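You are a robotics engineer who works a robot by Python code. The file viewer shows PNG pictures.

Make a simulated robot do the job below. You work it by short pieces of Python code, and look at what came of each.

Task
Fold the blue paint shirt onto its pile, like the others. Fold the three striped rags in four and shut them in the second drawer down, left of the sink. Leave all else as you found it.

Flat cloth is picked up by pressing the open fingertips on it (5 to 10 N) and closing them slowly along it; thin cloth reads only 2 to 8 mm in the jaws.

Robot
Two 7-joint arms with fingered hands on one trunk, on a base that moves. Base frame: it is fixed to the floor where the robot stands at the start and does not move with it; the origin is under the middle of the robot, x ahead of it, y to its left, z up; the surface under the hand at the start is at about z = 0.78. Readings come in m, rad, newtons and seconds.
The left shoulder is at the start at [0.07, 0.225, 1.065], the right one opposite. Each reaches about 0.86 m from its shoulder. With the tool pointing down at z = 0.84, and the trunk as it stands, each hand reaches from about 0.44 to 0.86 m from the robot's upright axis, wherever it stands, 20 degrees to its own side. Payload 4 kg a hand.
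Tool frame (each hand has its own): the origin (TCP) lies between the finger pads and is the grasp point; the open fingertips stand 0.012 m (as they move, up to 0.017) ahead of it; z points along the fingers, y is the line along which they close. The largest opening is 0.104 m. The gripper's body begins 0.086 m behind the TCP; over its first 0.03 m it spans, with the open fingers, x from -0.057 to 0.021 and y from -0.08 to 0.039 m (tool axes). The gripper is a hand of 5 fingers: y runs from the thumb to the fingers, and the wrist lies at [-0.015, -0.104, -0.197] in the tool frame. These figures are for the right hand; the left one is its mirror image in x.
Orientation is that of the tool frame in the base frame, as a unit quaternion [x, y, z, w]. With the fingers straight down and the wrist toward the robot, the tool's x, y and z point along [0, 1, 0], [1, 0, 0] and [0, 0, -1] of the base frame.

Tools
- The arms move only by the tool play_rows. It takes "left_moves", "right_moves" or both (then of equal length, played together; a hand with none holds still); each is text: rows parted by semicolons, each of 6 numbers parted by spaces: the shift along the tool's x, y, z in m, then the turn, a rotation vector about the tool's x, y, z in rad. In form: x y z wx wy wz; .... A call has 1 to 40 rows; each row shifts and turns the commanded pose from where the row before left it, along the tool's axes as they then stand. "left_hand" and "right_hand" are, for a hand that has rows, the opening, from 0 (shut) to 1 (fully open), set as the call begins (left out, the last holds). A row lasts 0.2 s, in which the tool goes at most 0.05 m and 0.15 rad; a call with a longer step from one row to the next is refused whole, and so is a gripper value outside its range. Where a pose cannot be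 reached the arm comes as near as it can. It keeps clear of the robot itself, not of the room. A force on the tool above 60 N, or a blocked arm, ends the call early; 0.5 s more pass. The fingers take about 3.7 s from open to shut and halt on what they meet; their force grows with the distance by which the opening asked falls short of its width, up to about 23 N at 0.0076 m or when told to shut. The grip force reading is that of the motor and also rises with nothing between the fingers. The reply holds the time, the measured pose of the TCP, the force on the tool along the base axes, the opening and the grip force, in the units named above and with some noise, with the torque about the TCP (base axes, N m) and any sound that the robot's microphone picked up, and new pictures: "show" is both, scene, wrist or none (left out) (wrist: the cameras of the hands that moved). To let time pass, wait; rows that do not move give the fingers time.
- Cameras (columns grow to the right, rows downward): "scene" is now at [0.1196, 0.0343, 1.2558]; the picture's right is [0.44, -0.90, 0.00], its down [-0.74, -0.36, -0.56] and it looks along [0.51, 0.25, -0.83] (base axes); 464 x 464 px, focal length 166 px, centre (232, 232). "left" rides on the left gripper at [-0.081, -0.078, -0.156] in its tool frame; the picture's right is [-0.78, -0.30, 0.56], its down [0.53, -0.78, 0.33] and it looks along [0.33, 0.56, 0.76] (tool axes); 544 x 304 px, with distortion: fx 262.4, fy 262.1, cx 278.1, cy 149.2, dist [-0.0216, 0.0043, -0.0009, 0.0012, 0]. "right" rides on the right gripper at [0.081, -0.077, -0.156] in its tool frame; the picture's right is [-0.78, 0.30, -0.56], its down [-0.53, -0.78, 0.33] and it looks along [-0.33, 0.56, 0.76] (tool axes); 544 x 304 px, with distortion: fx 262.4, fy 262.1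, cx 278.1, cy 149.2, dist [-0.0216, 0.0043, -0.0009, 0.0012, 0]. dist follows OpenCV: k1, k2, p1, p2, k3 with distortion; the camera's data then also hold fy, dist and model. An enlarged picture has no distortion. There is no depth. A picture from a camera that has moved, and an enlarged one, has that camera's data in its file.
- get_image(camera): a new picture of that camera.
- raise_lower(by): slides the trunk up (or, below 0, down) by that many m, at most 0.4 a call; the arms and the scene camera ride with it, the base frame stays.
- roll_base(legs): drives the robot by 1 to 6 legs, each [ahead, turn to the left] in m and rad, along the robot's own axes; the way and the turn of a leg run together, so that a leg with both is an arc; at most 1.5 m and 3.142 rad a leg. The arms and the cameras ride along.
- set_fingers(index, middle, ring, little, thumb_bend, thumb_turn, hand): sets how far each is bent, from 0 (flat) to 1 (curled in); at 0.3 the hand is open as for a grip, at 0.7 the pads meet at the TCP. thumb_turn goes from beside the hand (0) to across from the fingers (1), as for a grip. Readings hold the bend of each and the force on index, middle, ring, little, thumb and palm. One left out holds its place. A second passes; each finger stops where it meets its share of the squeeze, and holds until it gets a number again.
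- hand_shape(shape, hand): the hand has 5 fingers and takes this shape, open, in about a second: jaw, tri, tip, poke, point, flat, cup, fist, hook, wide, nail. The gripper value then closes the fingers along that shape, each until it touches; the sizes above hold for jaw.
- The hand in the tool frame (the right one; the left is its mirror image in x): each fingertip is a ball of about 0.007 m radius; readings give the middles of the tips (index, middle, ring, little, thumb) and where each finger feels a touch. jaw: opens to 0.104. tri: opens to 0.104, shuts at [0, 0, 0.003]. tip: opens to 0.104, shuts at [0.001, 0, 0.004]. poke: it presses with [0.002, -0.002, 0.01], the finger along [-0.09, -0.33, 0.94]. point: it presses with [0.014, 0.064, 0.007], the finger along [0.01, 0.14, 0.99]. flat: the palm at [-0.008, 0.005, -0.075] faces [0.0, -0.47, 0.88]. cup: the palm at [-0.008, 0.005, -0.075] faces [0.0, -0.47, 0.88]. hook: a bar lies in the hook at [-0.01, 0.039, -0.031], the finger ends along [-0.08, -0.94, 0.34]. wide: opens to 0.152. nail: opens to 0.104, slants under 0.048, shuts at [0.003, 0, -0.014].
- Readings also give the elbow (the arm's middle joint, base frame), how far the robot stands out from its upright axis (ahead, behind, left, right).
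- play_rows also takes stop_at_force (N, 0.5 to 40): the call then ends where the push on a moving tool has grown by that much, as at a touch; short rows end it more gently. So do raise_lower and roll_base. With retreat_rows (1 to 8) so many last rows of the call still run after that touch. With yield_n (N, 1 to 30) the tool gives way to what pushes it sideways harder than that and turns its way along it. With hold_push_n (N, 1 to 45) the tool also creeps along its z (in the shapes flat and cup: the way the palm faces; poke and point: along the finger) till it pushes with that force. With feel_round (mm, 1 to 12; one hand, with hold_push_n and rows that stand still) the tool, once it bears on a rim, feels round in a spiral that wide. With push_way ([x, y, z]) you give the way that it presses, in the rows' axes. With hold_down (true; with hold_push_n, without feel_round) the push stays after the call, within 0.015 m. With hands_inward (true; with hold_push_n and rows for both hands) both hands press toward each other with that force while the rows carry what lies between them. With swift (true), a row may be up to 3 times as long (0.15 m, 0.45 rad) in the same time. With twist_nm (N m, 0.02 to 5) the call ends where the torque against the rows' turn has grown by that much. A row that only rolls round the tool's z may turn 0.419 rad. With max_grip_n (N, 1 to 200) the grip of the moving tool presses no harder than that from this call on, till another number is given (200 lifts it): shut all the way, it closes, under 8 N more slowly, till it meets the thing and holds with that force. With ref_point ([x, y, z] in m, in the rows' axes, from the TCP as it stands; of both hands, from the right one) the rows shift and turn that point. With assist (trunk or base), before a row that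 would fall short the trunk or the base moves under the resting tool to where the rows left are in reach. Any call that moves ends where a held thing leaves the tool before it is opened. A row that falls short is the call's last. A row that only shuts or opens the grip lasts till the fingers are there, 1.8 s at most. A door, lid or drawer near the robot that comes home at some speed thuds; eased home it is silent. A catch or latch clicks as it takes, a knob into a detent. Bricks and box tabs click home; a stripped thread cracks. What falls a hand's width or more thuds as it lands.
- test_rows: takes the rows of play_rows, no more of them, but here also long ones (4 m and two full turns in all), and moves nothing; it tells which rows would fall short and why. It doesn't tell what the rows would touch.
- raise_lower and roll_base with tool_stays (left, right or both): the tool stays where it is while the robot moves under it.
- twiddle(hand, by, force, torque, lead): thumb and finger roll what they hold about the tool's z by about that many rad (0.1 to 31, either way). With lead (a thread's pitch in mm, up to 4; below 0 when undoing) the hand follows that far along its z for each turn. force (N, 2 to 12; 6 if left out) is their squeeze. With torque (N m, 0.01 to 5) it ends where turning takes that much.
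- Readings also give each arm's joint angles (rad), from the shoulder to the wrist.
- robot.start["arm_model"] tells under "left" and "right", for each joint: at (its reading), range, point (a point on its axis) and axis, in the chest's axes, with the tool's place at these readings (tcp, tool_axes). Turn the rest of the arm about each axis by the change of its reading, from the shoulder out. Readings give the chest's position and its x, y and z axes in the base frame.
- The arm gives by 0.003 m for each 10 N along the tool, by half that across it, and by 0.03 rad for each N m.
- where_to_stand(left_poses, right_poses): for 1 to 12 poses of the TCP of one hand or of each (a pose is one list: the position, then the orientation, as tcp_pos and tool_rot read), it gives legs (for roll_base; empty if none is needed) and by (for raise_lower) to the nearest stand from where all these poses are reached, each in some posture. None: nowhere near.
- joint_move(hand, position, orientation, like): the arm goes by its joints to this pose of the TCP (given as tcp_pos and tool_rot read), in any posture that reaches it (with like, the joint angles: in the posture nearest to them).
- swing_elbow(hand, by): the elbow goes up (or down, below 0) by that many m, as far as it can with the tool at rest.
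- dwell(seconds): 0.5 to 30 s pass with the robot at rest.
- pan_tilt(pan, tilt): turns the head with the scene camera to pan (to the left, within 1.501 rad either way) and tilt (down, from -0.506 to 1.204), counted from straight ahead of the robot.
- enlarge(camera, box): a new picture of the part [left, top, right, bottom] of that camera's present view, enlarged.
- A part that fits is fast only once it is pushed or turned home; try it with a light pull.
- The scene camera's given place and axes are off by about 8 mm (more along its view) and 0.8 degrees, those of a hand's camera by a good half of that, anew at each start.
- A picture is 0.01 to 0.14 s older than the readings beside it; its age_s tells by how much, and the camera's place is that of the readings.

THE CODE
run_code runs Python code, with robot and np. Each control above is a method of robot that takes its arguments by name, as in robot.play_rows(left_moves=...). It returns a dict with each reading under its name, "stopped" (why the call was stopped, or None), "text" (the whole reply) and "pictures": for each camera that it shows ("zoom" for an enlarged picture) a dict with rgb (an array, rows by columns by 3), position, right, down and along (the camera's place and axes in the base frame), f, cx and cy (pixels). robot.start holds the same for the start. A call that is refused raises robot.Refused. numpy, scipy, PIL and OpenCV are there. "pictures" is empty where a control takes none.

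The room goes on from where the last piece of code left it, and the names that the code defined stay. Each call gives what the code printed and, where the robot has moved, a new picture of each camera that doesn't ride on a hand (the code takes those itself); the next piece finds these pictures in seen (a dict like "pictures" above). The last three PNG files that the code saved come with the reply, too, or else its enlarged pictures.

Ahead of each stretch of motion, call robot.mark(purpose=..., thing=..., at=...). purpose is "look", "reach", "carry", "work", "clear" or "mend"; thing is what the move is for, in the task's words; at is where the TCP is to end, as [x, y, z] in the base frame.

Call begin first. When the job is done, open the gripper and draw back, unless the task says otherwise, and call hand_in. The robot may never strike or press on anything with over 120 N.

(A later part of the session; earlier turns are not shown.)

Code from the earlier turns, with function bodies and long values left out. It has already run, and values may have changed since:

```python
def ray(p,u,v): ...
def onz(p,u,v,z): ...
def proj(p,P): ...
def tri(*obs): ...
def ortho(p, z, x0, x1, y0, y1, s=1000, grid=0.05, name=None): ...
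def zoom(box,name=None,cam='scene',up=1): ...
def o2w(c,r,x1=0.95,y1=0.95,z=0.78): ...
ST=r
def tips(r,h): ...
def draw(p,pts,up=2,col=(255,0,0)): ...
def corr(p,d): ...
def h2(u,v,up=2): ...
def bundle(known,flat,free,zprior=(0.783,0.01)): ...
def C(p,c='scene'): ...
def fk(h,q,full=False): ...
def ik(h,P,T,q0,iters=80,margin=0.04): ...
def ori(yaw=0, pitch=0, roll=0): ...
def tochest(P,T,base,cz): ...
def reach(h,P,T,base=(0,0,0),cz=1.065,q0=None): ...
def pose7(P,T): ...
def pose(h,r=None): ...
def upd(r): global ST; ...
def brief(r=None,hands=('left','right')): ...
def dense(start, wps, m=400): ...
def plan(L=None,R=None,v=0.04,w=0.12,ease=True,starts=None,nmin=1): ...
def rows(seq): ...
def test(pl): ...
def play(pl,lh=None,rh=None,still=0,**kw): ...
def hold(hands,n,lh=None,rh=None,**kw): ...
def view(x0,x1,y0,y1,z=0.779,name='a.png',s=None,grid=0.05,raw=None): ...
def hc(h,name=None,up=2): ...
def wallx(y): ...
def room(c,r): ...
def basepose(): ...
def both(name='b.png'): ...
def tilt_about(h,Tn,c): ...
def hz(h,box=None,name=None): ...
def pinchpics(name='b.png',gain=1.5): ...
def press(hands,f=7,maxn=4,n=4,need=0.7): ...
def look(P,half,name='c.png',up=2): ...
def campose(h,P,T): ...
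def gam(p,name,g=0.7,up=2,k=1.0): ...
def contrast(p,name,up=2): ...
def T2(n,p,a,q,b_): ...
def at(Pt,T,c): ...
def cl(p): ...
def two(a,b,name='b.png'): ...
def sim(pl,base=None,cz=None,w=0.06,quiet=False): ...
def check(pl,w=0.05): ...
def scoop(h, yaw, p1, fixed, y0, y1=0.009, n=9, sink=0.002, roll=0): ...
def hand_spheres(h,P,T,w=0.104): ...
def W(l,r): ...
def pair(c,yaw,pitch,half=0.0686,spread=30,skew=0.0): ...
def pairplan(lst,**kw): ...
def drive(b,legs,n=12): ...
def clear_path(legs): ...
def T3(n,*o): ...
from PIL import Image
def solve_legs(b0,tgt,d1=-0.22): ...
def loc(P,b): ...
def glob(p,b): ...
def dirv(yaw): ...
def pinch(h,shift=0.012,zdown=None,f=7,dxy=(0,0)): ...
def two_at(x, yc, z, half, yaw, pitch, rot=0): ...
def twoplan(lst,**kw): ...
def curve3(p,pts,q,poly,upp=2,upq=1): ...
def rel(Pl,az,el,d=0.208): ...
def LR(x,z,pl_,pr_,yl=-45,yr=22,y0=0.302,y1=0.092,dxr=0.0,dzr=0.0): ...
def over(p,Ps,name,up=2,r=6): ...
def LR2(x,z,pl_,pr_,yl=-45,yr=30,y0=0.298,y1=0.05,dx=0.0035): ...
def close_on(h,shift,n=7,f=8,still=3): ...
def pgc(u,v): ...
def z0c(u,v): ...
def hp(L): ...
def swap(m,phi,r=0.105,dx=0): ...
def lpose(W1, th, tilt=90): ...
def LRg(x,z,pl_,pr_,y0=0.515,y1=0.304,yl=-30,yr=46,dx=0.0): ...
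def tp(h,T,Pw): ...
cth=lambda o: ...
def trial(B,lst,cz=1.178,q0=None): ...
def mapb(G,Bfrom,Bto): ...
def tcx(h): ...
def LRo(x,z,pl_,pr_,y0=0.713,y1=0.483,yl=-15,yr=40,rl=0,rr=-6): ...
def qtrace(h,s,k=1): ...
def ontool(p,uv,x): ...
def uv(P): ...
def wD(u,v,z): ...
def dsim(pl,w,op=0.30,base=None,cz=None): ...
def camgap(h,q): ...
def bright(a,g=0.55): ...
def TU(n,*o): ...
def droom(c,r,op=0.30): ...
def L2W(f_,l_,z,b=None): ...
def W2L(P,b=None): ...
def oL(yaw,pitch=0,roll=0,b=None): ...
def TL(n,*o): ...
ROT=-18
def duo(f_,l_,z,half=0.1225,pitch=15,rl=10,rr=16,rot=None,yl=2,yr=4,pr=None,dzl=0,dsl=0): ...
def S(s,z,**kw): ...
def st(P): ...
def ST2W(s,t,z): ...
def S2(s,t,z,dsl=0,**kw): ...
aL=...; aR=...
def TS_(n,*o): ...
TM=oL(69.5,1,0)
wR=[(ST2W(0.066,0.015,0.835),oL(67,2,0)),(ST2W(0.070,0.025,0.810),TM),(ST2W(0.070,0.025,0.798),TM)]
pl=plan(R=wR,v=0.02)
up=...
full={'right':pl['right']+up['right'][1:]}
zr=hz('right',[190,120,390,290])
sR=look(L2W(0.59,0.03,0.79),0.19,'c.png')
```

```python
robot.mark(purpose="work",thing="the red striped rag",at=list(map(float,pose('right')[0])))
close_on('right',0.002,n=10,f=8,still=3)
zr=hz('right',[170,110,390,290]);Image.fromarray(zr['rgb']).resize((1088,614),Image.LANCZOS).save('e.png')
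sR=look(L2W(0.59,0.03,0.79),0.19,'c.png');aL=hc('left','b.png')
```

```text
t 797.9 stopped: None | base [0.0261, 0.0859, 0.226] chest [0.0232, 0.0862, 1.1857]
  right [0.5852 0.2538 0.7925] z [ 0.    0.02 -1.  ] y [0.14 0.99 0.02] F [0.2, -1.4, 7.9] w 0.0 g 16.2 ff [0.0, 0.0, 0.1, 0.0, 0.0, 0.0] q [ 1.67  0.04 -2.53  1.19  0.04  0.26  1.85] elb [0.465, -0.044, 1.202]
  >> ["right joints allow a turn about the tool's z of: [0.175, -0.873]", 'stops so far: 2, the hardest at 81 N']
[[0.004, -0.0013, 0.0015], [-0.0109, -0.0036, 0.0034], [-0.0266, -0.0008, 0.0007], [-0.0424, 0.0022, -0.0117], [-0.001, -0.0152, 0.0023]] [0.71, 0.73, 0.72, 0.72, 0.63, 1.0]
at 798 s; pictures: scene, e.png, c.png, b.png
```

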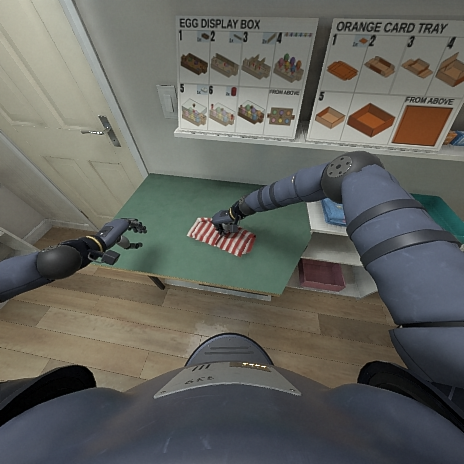

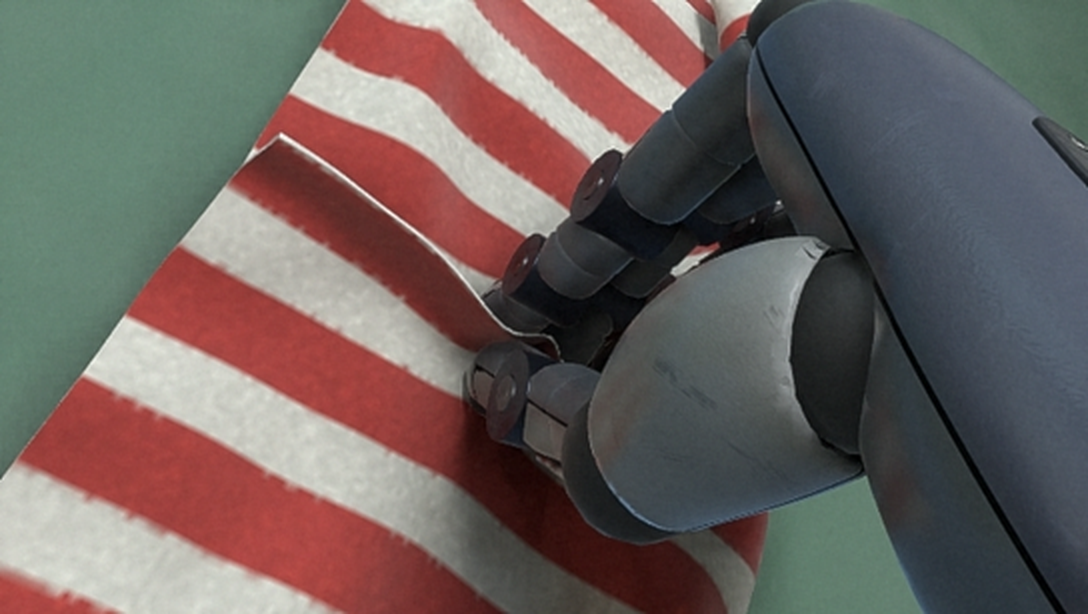

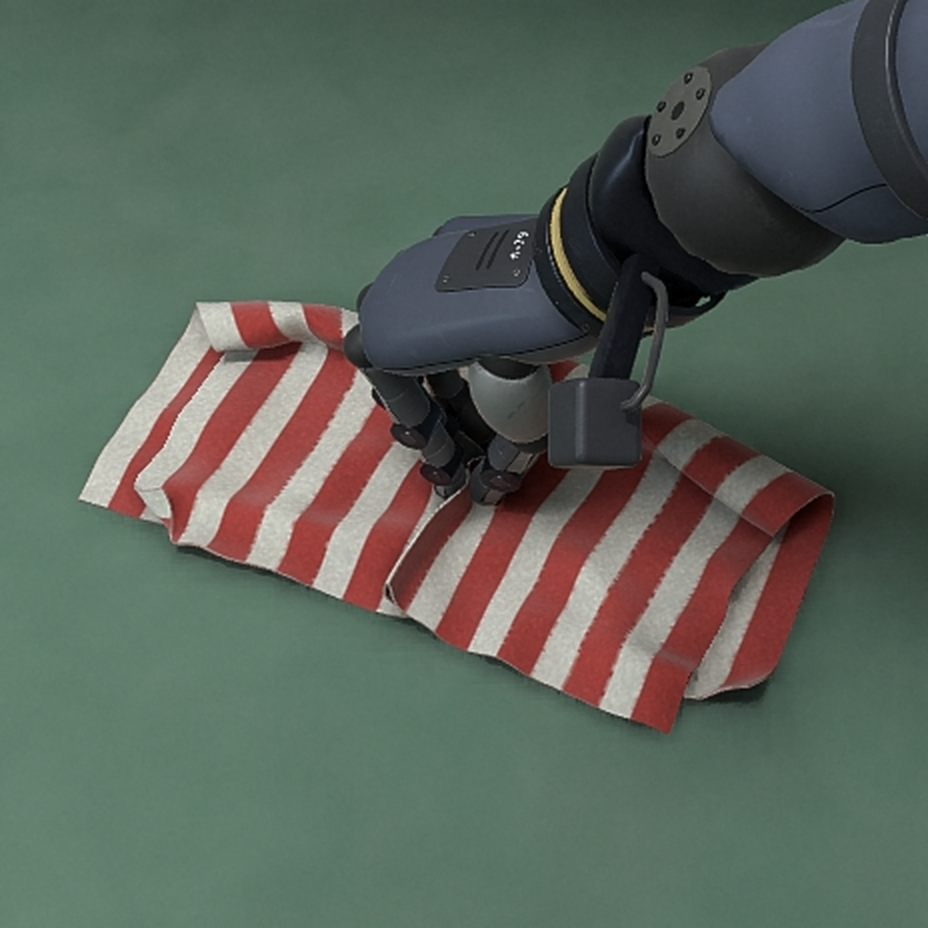

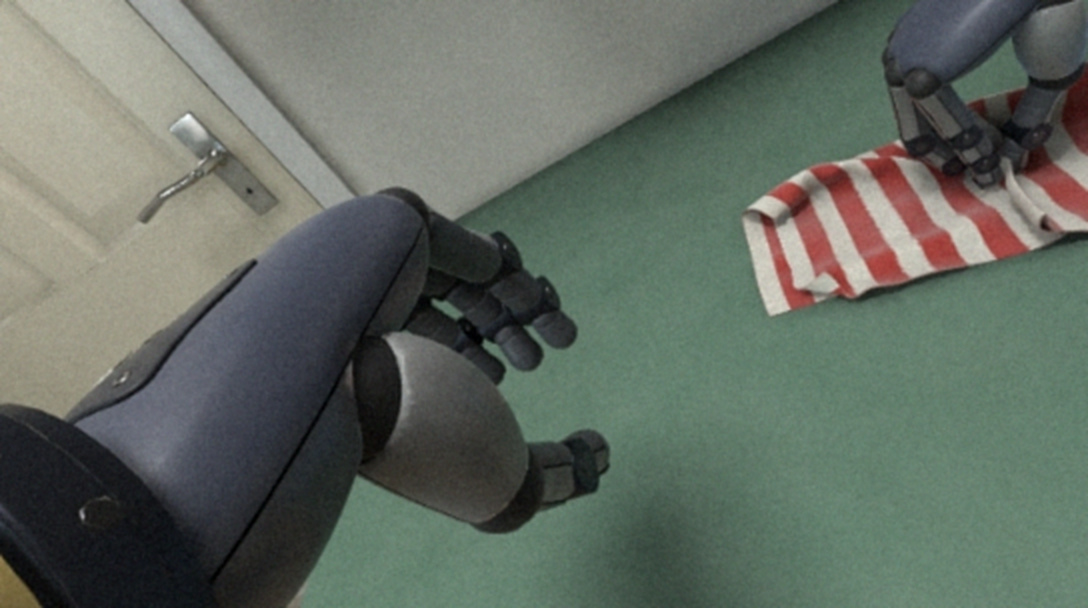

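```python
import linecache
fn=scoop.__code__.co_filename;print(fn,close_on.__code__.co_filename)
mine=[k for k in linecache.cache if k[:6]==fn[:6]]
print(len(mine),mine[:3],mine[-3:])
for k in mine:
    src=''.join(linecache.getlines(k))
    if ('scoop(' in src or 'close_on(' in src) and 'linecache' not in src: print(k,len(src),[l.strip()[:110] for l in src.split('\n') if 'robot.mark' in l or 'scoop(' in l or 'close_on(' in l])
```

```text
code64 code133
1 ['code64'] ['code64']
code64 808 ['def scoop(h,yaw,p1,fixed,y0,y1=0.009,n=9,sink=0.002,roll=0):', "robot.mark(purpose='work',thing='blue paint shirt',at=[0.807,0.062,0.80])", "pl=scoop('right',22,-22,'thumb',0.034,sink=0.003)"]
at 798 s; pictures: none, as the robot has not moved
```

```python
mine=sorted([k for k in linecache.cache if k.startswith('code') and k[4:].isdigit()],key=lambda k:int(k[4:]))
print(len(mine))
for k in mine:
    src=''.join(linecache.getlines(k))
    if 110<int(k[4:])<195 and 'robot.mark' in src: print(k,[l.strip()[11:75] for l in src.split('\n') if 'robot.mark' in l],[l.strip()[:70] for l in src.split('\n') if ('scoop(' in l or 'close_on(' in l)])
```

```text
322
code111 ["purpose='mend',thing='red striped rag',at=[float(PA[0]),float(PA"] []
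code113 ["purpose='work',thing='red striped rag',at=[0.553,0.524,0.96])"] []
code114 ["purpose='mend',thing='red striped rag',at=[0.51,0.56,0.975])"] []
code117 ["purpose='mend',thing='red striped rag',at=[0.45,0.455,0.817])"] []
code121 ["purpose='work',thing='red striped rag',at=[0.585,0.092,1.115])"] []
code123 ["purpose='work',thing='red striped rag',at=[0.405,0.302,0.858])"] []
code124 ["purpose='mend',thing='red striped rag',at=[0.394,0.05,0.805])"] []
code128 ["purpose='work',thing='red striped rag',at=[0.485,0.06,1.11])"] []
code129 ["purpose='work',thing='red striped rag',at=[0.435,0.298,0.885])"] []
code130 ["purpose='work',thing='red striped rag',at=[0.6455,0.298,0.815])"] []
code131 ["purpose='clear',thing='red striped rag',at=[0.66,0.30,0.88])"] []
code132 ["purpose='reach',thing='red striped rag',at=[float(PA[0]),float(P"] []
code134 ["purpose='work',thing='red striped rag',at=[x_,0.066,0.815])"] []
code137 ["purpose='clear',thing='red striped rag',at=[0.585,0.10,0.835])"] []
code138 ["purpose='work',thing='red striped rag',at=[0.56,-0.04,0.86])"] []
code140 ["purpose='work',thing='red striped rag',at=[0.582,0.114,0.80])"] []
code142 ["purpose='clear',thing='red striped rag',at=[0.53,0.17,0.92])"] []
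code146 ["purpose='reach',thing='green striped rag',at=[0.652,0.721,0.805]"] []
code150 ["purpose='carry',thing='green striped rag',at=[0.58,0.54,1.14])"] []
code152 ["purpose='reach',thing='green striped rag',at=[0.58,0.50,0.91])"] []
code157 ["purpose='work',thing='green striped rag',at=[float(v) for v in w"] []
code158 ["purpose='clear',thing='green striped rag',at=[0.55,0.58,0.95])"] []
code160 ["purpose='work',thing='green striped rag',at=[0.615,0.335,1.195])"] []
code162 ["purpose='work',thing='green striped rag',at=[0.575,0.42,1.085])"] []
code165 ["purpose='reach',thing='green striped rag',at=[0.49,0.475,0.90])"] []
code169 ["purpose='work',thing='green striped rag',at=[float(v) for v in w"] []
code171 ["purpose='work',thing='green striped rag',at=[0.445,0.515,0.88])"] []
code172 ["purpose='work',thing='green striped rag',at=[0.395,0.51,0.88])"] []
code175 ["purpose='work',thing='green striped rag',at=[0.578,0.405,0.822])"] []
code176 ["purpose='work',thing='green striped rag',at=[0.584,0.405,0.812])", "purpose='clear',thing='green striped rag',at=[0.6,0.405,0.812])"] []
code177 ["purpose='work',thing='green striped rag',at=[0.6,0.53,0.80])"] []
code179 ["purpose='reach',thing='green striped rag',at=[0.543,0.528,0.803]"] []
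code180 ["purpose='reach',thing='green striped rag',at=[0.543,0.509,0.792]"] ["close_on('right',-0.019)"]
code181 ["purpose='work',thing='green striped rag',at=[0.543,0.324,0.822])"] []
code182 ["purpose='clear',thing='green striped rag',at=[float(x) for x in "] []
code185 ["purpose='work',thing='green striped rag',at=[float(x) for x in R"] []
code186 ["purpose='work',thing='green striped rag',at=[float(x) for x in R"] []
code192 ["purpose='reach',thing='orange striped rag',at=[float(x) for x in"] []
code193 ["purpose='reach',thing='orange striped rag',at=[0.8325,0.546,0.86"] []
at 798 s; pictures: none, as the robot has not moved
```

```python
P,T=pose('right');d=T[:,1].copy();d[2]=0;d/=np.linalg.norm(d)
robot.mark(purpose="mend",thing="the red striped rag",at=list(map(float,P)))
play({'right':[(P+d*0.002*i/10,T) for i in range(11)]},still=2,hold_push_n=8,rh=0.50);brief(hands=('right',));print([st(t) for t in tips(ST,'right')])
sR=look(L2W(0.59,0.03,0.79),0.19,'c.png');aL=hc('left','b.png')
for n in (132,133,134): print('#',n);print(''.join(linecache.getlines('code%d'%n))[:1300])
```

```text
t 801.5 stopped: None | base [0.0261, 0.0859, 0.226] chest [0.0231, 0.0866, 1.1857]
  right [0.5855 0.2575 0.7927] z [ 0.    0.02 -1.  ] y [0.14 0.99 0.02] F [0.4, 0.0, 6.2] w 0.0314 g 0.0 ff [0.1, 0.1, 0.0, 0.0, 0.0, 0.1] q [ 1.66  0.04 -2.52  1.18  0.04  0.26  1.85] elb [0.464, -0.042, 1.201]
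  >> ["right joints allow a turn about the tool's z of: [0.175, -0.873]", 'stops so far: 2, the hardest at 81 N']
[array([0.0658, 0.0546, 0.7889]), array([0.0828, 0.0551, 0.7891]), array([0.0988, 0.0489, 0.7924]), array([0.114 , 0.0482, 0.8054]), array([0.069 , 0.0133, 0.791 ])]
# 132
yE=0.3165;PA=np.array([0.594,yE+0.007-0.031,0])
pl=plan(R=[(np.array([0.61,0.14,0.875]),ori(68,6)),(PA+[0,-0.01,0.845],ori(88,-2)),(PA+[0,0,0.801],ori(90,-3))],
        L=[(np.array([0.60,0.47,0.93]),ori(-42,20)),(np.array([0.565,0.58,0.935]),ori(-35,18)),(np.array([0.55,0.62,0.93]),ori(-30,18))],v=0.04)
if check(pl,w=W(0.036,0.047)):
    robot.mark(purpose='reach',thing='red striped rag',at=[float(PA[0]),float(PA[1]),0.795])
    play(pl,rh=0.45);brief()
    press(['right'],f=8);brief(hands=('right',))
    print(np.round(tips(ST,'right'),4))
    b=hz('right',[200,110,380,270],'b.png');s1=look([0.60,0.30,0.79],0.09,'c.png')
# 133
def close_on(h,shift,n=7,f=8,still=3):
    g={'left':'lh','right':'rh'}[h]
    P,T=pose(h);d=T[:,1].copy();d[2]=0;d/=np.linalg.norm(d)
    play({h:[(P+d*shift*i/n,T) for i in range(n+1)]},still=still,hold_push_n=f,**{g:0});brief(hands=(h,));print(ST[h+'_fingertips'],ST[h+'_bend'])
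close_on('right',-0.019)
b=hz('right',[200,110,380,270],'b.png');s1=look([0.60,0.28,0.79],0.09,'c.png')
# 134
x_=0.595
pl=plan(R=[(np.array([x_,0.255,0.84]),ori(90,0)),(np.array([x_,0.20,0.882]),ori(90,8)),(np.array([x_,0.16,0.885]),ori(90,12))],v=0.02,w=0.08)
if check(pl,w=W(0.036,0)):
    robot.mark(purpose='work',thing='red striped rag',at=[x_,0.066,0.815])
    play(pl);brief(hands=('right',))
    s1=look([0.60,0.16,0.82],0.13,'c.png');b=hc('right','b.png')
at 802 s; pictures: scene, c.png, b.png
```

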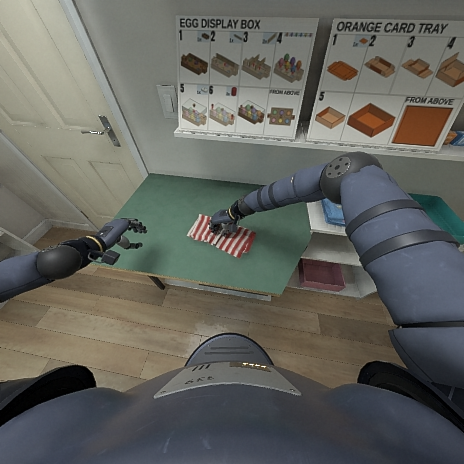

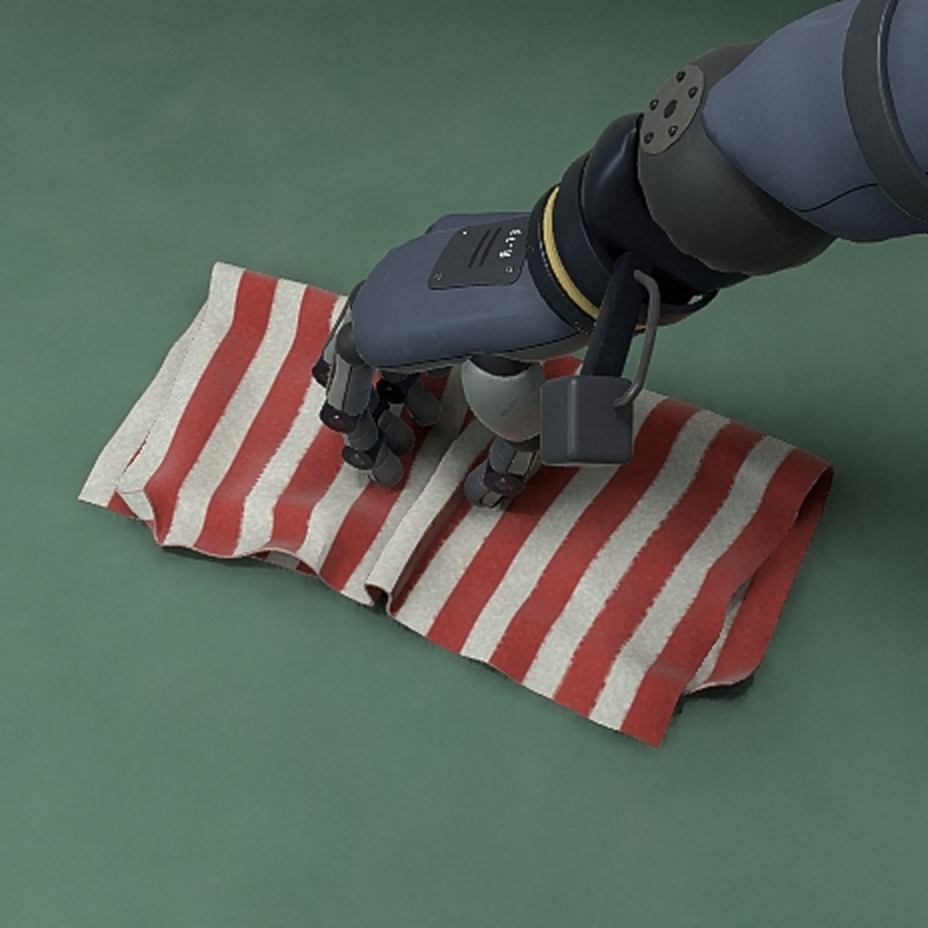

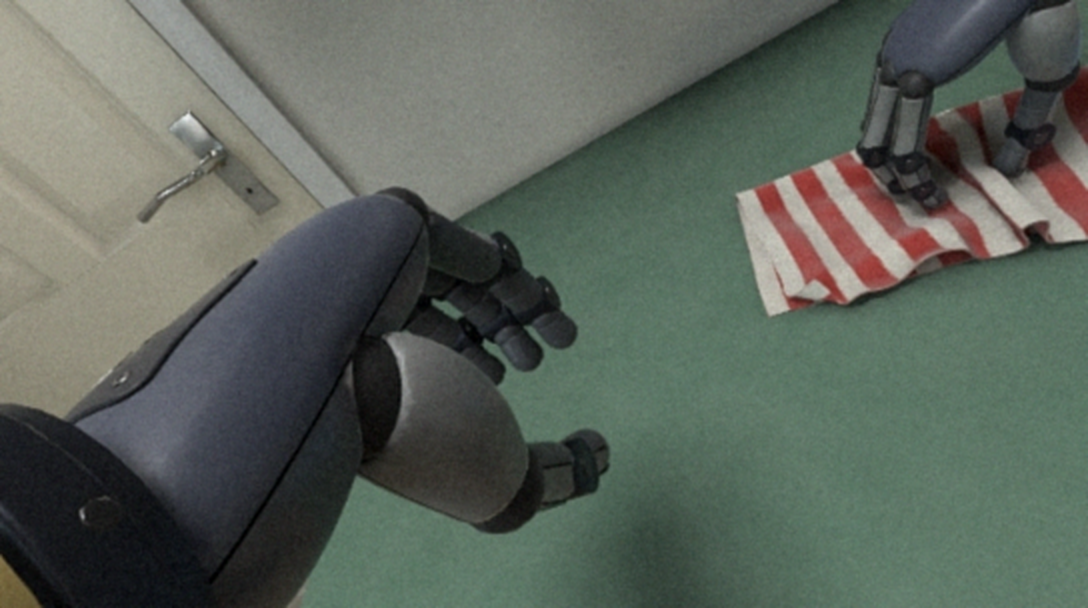

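```python
P,T=pose('right')
T2_=oL(69.5,3,0)
play({'right':[(P,T)]+[(P+[0,0,0.0008],T2_)]*1},still=7,hold_push_n=3,rh=0.58);brief(hands=('right',));print([st(t) for t in tips(ST,'right')])
sR=look(L2W(0.59,0.03,0.79),0.19,'c.png');aL=hc('left','b.png')
```

```text
t 803.6 stopped: None | base [0.0261, 0.0859, 0.226] chest [0.0235, 0.0869, 1.1856]
  right [0.5853 0.2569 0.7949] z [ 0.    0.05 -1.  ] y [0.13 0.99 0.05] F [0.3, -1.0, 4.0] w 0.0583 g 0.2 ff [0.0, 0.0, 0.1, 0.1, 0.1, 0.0] q [ 1.66  0.06 -2.49  1.2   0.04  0.25  1.82] elb [0.466, -0.051, 1.199]
  >> ["right joints allow a turn about the tool's z of: [0.175, -0.873]", 'stops so far: 2, the hardest at 81 N']
[array([0.0656, 0.0664, 0.7921]), array([0.0814, 0.066 , 0.7934]), array([0.0994, 0.0645, 0.7971]), array([0.1138, 0.0673, 0.8094]), array([ 0.068 , -0.0091,  0.7896])]
at 804 s; pictures: scene, c.png, b.png
```

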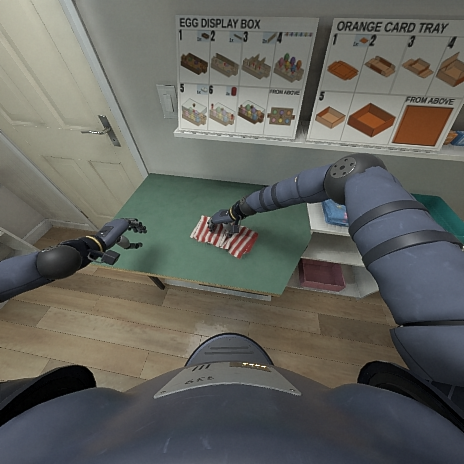

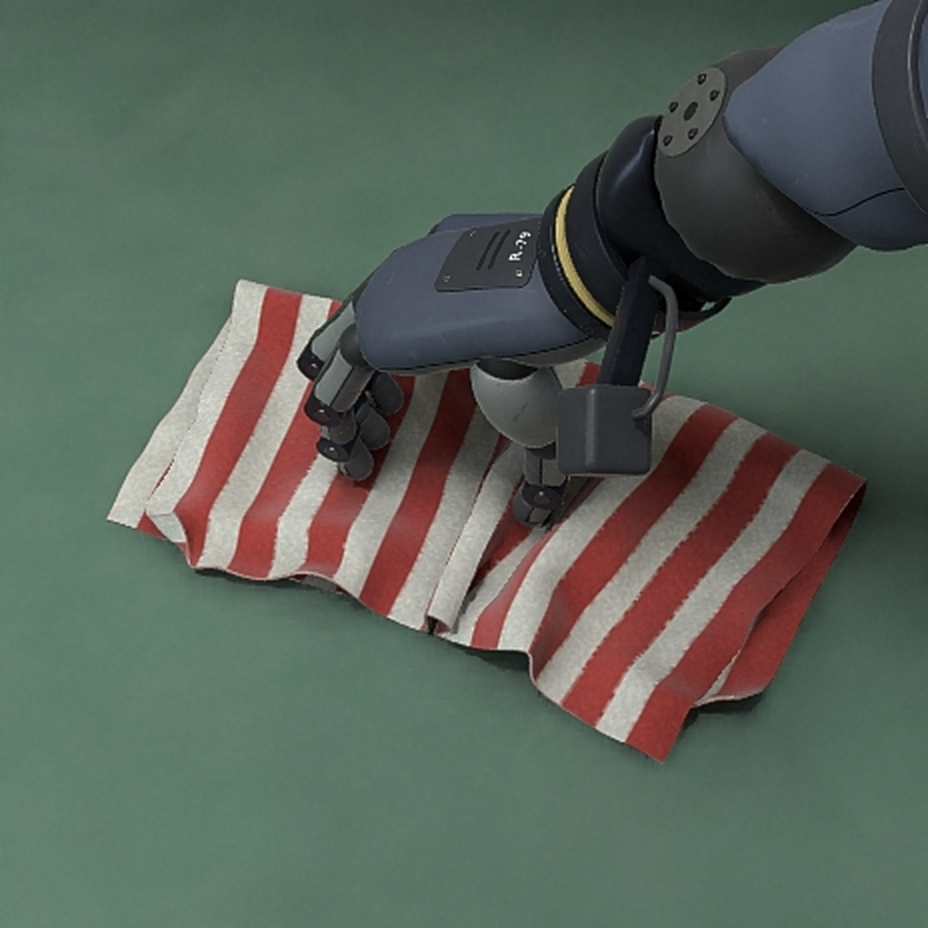

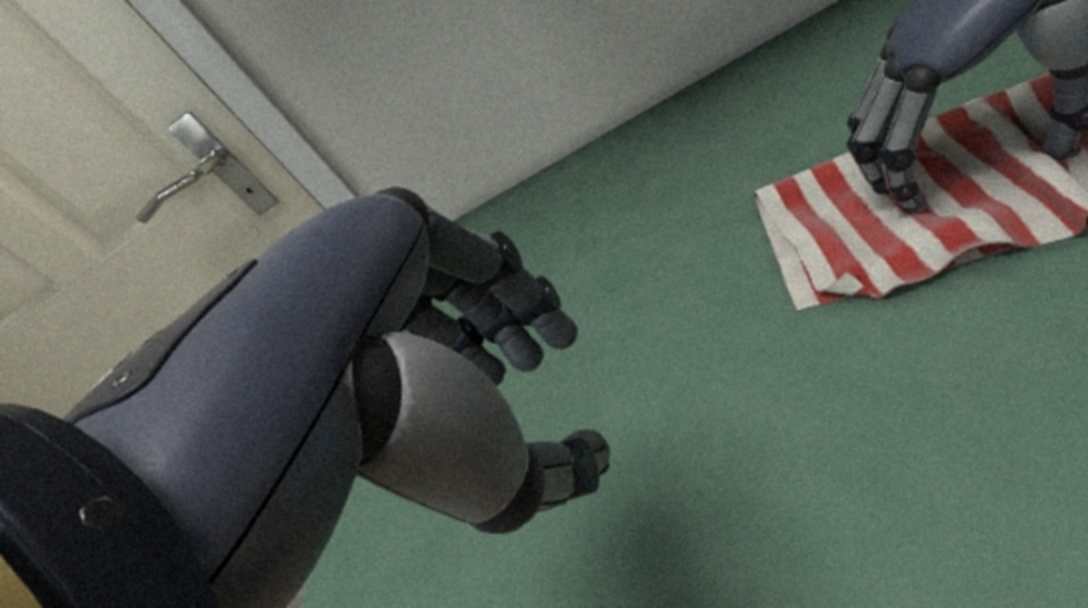

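```python
P,T=pose('right');print(st(P))
wR=[(P+[0,0,0.025],oL(66,4,0)),(ST2W(0.052,-0.04,0.85),oL(25,8,4)),(ST2W(0.045,-0.085,0.835),oL(ROT+6,1,4))]
wL=[(L2W(0.49,0.27,0.905),oL(-10,17,-9)),(ST2W(0.035,0.155,0.86),oL(-24,6,-6)),(ST2W(0.052,0.125,0.835),oL(ROT-14,1,-4))]
pl=plan(L=wL,R=wR,v=0.025,w=0.12)
ok=check(pl,w=W(0.05,0.055));qtrace('left',pl['left'],4);qtrace('right',pl['right'],3)
```

```text
[0.07   0.0293 0.7949]
left err 0.0003 at 1/15 {'wall': (0.336, 15, 5), 'shelf': (0.215, 11, 7), 'tips': (0.04, 15, 3), 'table': (0.077, 15, 4)} q end [ 0.82  0.64 -0.94  1.58  0.94 -1.01  0.2 ]
right err 0.0002 at 15/15 {'wall': (0.339, 3, 5), 'shelf': (0.185, 2, 11), 'tips': (-0.001, 0, 3), 'table': (0.038, 0, 4)} q end [ 1.87  0.16 -2.47  1.88  0.81 -0.96  2.37]
hands apart 0.037 at row 15 (12,12)
15 rows: ['every row is in reach']
0 [0.415 0.485 0.92 ] 0.0 [-0.07  1.54 -0.41  2.28  0.13 -0.51  1.5 ]
4 [0.478 0.435 0.89 ] 0.0 [ 0.43  1.1  -0.67  2.09  0.7  -0.8   0.7 ]
8 [0.556 0.391 0.864] 0.0 [ 0.71  0.79 -0.84  1.76  0.85 -0.95  0.4 ]
12 [0.573 0.363 0.843] 0.0 [ 0.79  0.67 -0.91  1.63  0.9  -0.99  0.26]
15 [0.576 0.354 0.835] 0.0 [ 0.82  0.64 -0.94  1.58  0.94 -1.01  0.2 ]
0 [0.585 0.257 0.795] 0.0 [ 1.66  0.06 -2.49  1.2   0.04  0.25  1.82]
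3 [0.584 0.254 0.827] 0.0 [ 1.77  0.1  -2.51  1.37  0.11  0.08  1.92]
6 [0.573 0.224 0.843] 0.0 [ 1.85  0.17 -2.52  1.63  0.22 -0.25  2.03]
9 [0.56  0.186 0.85 ] 0.0 [ 1.88  0.24 -2.5   1.85  0.34 -0.61  2.16]
12 [0.554 0.161 0.845] 0.0 [ 1.89  0.19 -2.49  1.9   0.62 -0.83  2.28]
15 [0.55  0.145 0.835] 0.0 [ 1.87  0.16 -2.47  1.88  0.81 -0.96  2.37]
at 804 s; pictures: scene
```

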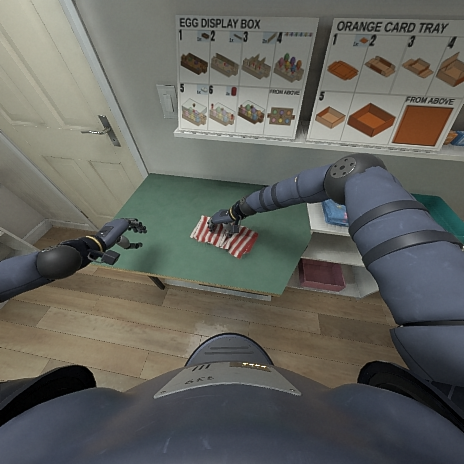

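```python
wR[-1]=(ST2W(0.045,-0.088,0.835),oL(ROT+16,1,3));wL[-1]=(ST2W(0.05,0.118,0.835),oL(ROT-22,1,-3))
pl=plan(L=wL,R=wR,v=0.025,w=0.12)
if check(pl,w=W(0.05,0.055)):
    robot.mark(purpose="mend",thing="the red striped rag",at=list(map(float,wR[-1][0])))
    play(pl,lh=0.4,rh=0.4);brief()
    aL,aR=both('b.png');sR=look(L2W(0.58,0.02,0.79),0.19,'c.png')
    for h in ('left','right'): print([st(t) for t in tips(ST,h)])
```

```text
left err 0.0003 at 14/14 {'wall': (0.337, 14, 5), 'shelf': (0.214, 12, 7), 'tips': (0.04, 14, 3), 'table': (0.077, 14, 4)} q end [ 0.84  0.64 -0.96  1.56  1.04 -1.    0.02]
right err 0.0002 at 14/14 {'wall': (0.339, 4, 5), 'shelf': (0.184, 2, 11), 'tips': (-0.001, 0, 3), 'table': (0.038, 0, 4)} q end [ 1.9   0.18 -2.52  1.9   0.71 -0.84  2.29]
hands apart 0.060 at row 14 (12,12)
14 rows: ['every row is in reach']
t 807.4 stopped: None | base [0.0261, 0.0859, 0.226] chest [0.024, 0.0865, 1.1828]
  left [0.5739 0.3472 0.8352] z [-0.01 -0.06 -1.  ] y [ 0.89 -0.45  0.02] F [0.2, -1.1, 1.7] w 0.0403 g 0.0 ff [0.0, 0.1, 0.0, 0.0, 0.0, 0.1] q [ 0.84  0.64 -0.95  1.56  1.04 -1.01  0.02] elb [0.208, 0.548, 1.008]
  right [0.5504 0.1406 0.8337] z [ 0.01  0.05 -1.  ] y [0.98 0.19 0.02] F [2.4, -0.5, 2.1] w 0.0595 g 0.1 ff [0.0, 0.0, 0.0, 0.0, 0.1, 0.0] q [ 1.66  0.42 -2.18  1.91  0.67 -1.07  1.96] elb [0.469, -0.165, 1.197]
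  >> ["left joints allow a turn about the tool's z of: [1.745, -3.142]", "right joints allow a turn about the tool's z of: [1.745, -6.283]", 'stops so far: 2, the hardest at 81 N']
[array([0.0745, 0.1022, 0.8314]), array([0.0802, 0.1187, 0.8312]), array([0.0869, 0.1344, 0.8339]), array([0.0947, 0.1473, 0.8471]), array([0.0234, 0.1293, 0.8313])]
[array([ 0.0786, -0.0732,  0.8301]), array([ 0.0832, -0.0884,  0.8306]), array([ 0.089 , -0.1053,  0.8336]), array([ 0.0953, -0.1193,  0.8448]), array([ 0.0077, -0.0995,  0.8296])]
at 808 s; pictures: scene, b.png, c.png
```

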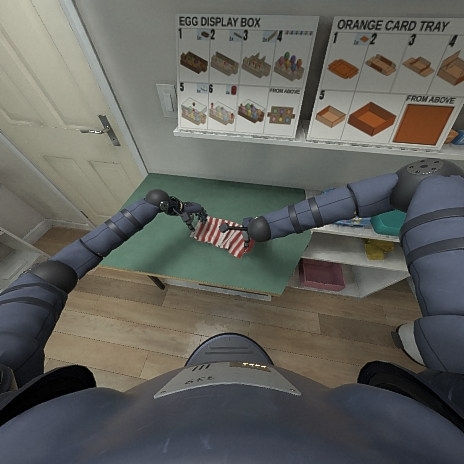

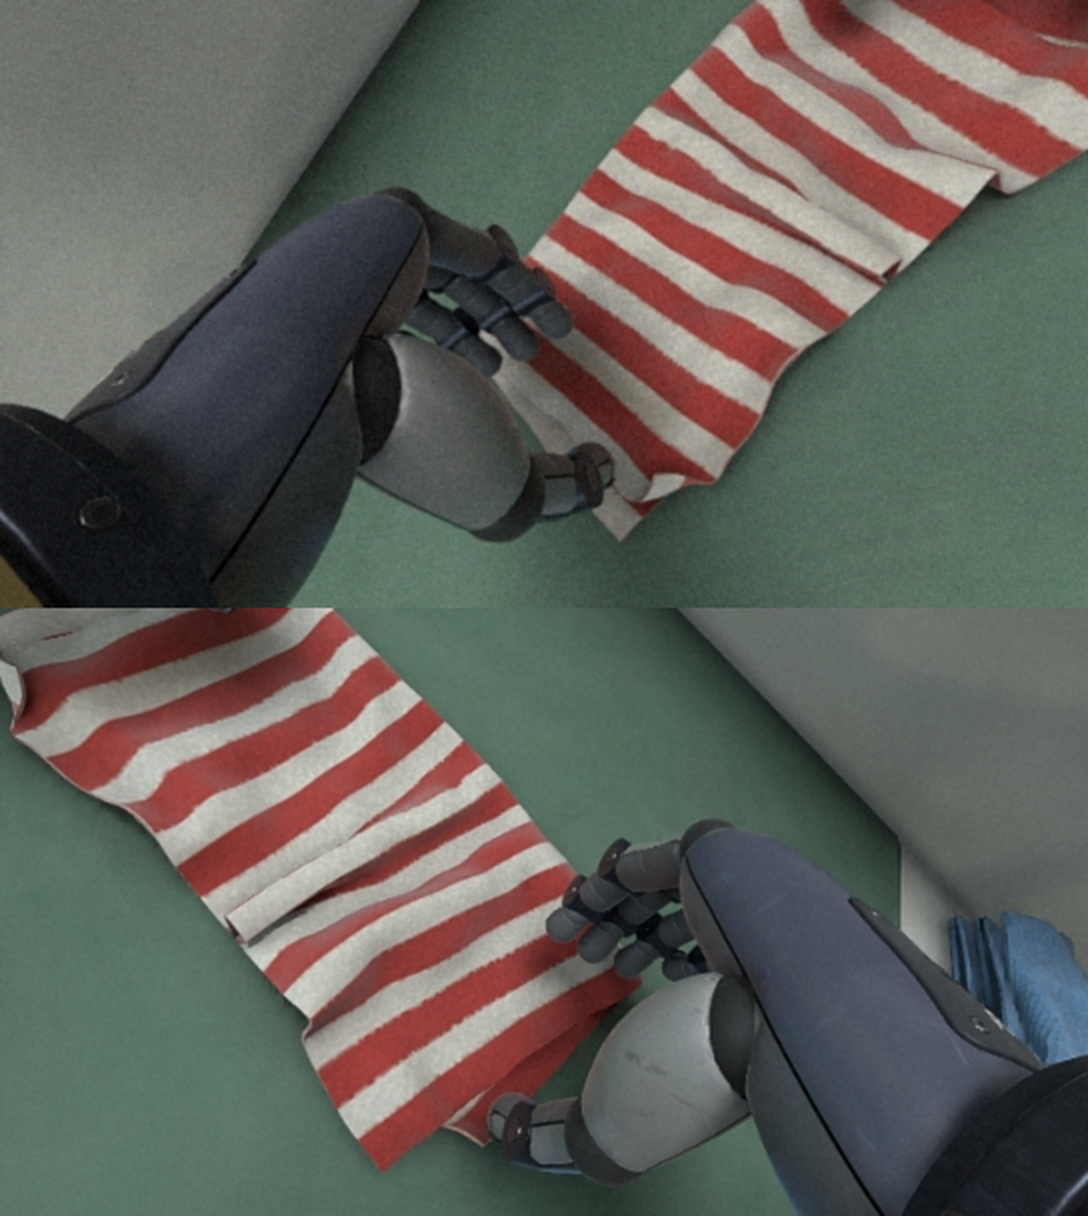

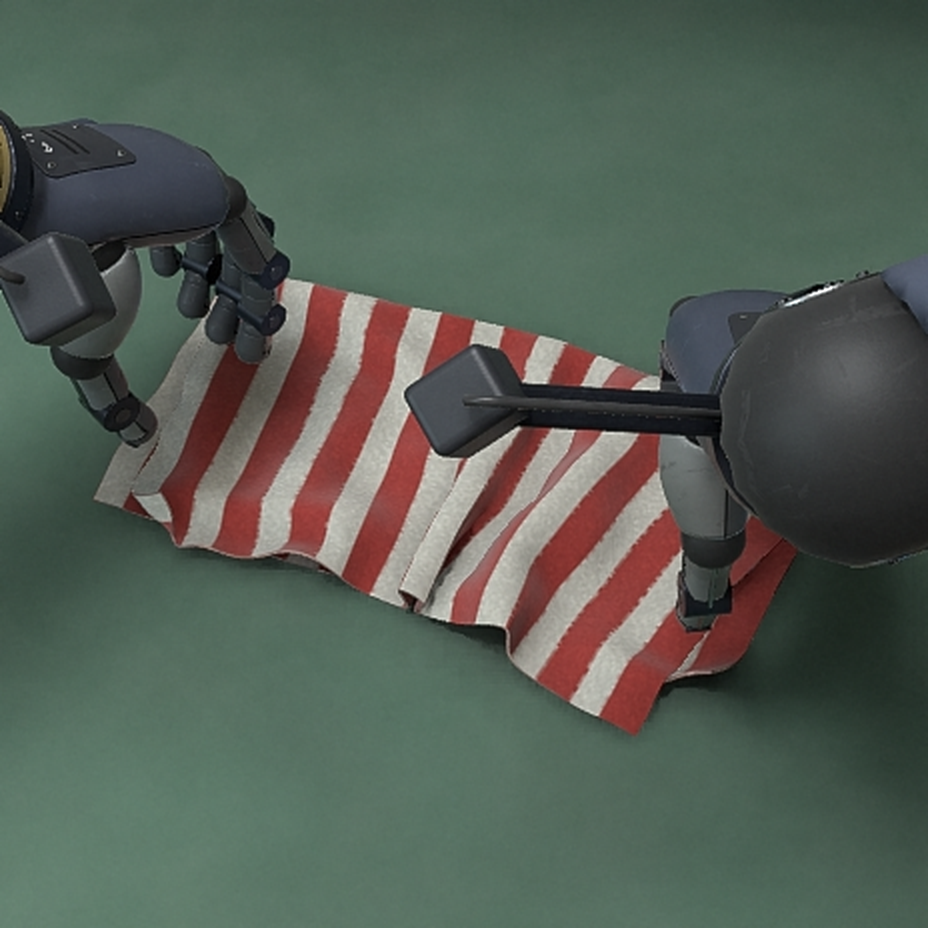

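```python
for n,c,q,z in (('A top',sR,(638,735),0.785),('A top',aR,(384,563),0.785),('B',aR,(486,538),0.79),('lower near edge',aR,(443,518),0.783),('far R',aR,(640,377),0.79),('top right edge mid',aR,(540,440),0.786),('lower right edge mid',aR,(545,470),0.783),
  ('D',aL,(620,541),0.783),('top left edge near',aL,(620,490),0.786),('top left r/w near',aL,(715,483),0.786),('top left edge mid',aL,(540,408),0.786),('low left edge mid',aL,(530,430),0.783),('pleat',aL,(890,275),0.786),('pleat2',aL,(1000,190),0.784),('far mid',sR,(505,325),0.788)):
    print(n,st(onz(c,*h2(*q),z)))
```

```text
A top [-0.0234 -0.089   0.785 ]
A top [-0.02   -0.0874  0.785 ]
B [ 0.0082 -0.1119  0.79  ]
lower near edge [ 0.0049 -0.0954  0.783 ]
far R [ 0.119  -0.1333  0.79  ]
top right edge mid [ 0.0558 -0.109   0.786 ]
lower right edge mid [ 0.0485 -0.1197  0.783 ]
D [0.0184 0.1532 0.783 ]
top left edge near [0.0305 0.1391 0.786 ]
top left r/w near [0.0056 0.1105 0.786 ]
top left edge mid [0.0843 0.1424 0.786 ]
low left edge mid [0.0826 0.1538 0.783 ]
pleat [0.0074 0.0134 0.786 ]
pleat2 [-0.001  -0.0311  0.784 ]
far mid [0.1523 0.0213 0.788 ]
at 808 s; pictures: none, as the robot has not moved
```

```python
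TLs=oL(ROT-22,1,-3);TRs=oL(ROT+16,1,2)
pl=plan(L=[(ST2W(0.050,0.108,0.812),TLs),(ST2W(0.050,0.108,0.797),TLs)],R=[(ST2W(0.042,-0.064,0.812),TRs),(ST2W(0.042,-0.064,0.797),TRs)],v=0.015)
if check(pl,w=W(0.04,0.06)):
    robot.mark(purpose="mend",thing="the red striped rag",at=list(map(float,ST2W(0.052,-0.097,0.794))))
    play(pl);press(['left','right'],f=4,n=3,maxn=2);brief()
    zl_,zr_=pose('left')[0][2],pose('right')[0][2]
    pl=plan(L=[(ST2W(0.050,0.124,zl_),TLs)],R=[(ST2W(0.052,-0.096,zr_),oL(ROT+23,1,2))],v=0.005)
    play(pl,hold_push_n=3.5);brief()
    aL,aR=both('b.png');sR=look(L2W(0.58,0.02,0.79),0.19,'c.png')
```

```text
left err 0.0002 at 3/5 {'wall': (0.338, 0, 5), 'shelf': (0.215, 0, 7), 'tips': (0.003, 5, 3), 'table': (0.039, 5, 4)} q end [ 0.79  0.6  -0.98  1.51  0.99 -0.94  0.01]
right err 0.0002 at 1/5 {'wall': (0.378, 5, 5), 'shelf': (0.251, 0, 7), 'tips': (0.002, 5, 3), 'table': (0.039, 5, 4)} q end [ 1.57  0.31 -2.19  1.78  0.64 -1.07  1.98]
hands apart 0.023 at row 4 (12,12)
5 rows: ['every row is in reach']
t 813.3 stopped: None | base [0.0261, 0.0859, 0.226] chest [0.0239, 0.0864, 1.1834]
  left [0.5727 0.3369 0.7949] z [-0.01 -0.06 -1.  ] y [ 0.89 -0.45  0.02] F [0.5, -1.9, 3.6] w 0.0403 g 0.0 ff [0.0, 0.0, 0.1, 0.0, 0.0, 0.0] q [ 0.79  0.6  -0.98  1.5   1.   -0.94  0.01] elb [0.205, 0.536, 0.992]
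  right [0.5497 0.1667 0.7959] z [ 0.01  0.04 -1.  ] y [0.98 0.19 0.02] F [1.5, 1.5, 4.0] w 0.0595 g 0.1 ff [0.1, 0.2, 0.0, 0.1, 0.0, 0.0] q [ 1.56  0.31 -2.19  1.78  0.64 -1.07  1.99] elb [0.473, -0.128, 1.169]
  >> ["left joints allow a turn about the tool's z of: [1.571, -2.443]", "right joints allow a turn about the tool's z of: [1.92, -6.283]", 'stops so far: 2, the hardest at 81 N']
t 815.6 stopped: None | base [0.0261, 0.0859, 0.226] chest [0.0233, 0.0862, 1.1835]
  left [0.5733 0.3518 0.7946] z [-0.01 -0.06 -1.  ] y [ 0.89 -0.46  0.02] F [0.8, -4.5, 5.2] w 0.0394 g 0.0 ff [0.1, 0.0, 0.0, 0.0, 0.0, 0.0] q [ 0.79  0.62 -0.97  1.48  1.03 -0.92 -0.04] elb [0.201, 0.541, 0.995]
  right [0.5569 0.1336 0.7942] z [ 0.    0.04 -1.  ] y [0.95 0.31 0.02] F [-1.4, -1.3, 4.7] w 0.0619 g 0.1 ff [0.0, 0.0, 0.0, 0.0, 0.1, 0.1] q [ 1.58  0.43 -2.23  1.83  0.56 -0.94  1.89] elb [0.469, -0.169, 1.175]
  >> ["left joints allow a turn about the tool's z of: [1.571, -2.967]", "right joints allow a turn about the tool's z of: [2.094, -6.283]", 'stops so far: 2, the hardest at 81 N']
at 816 s; pictures: scene, b.png, c.png
```

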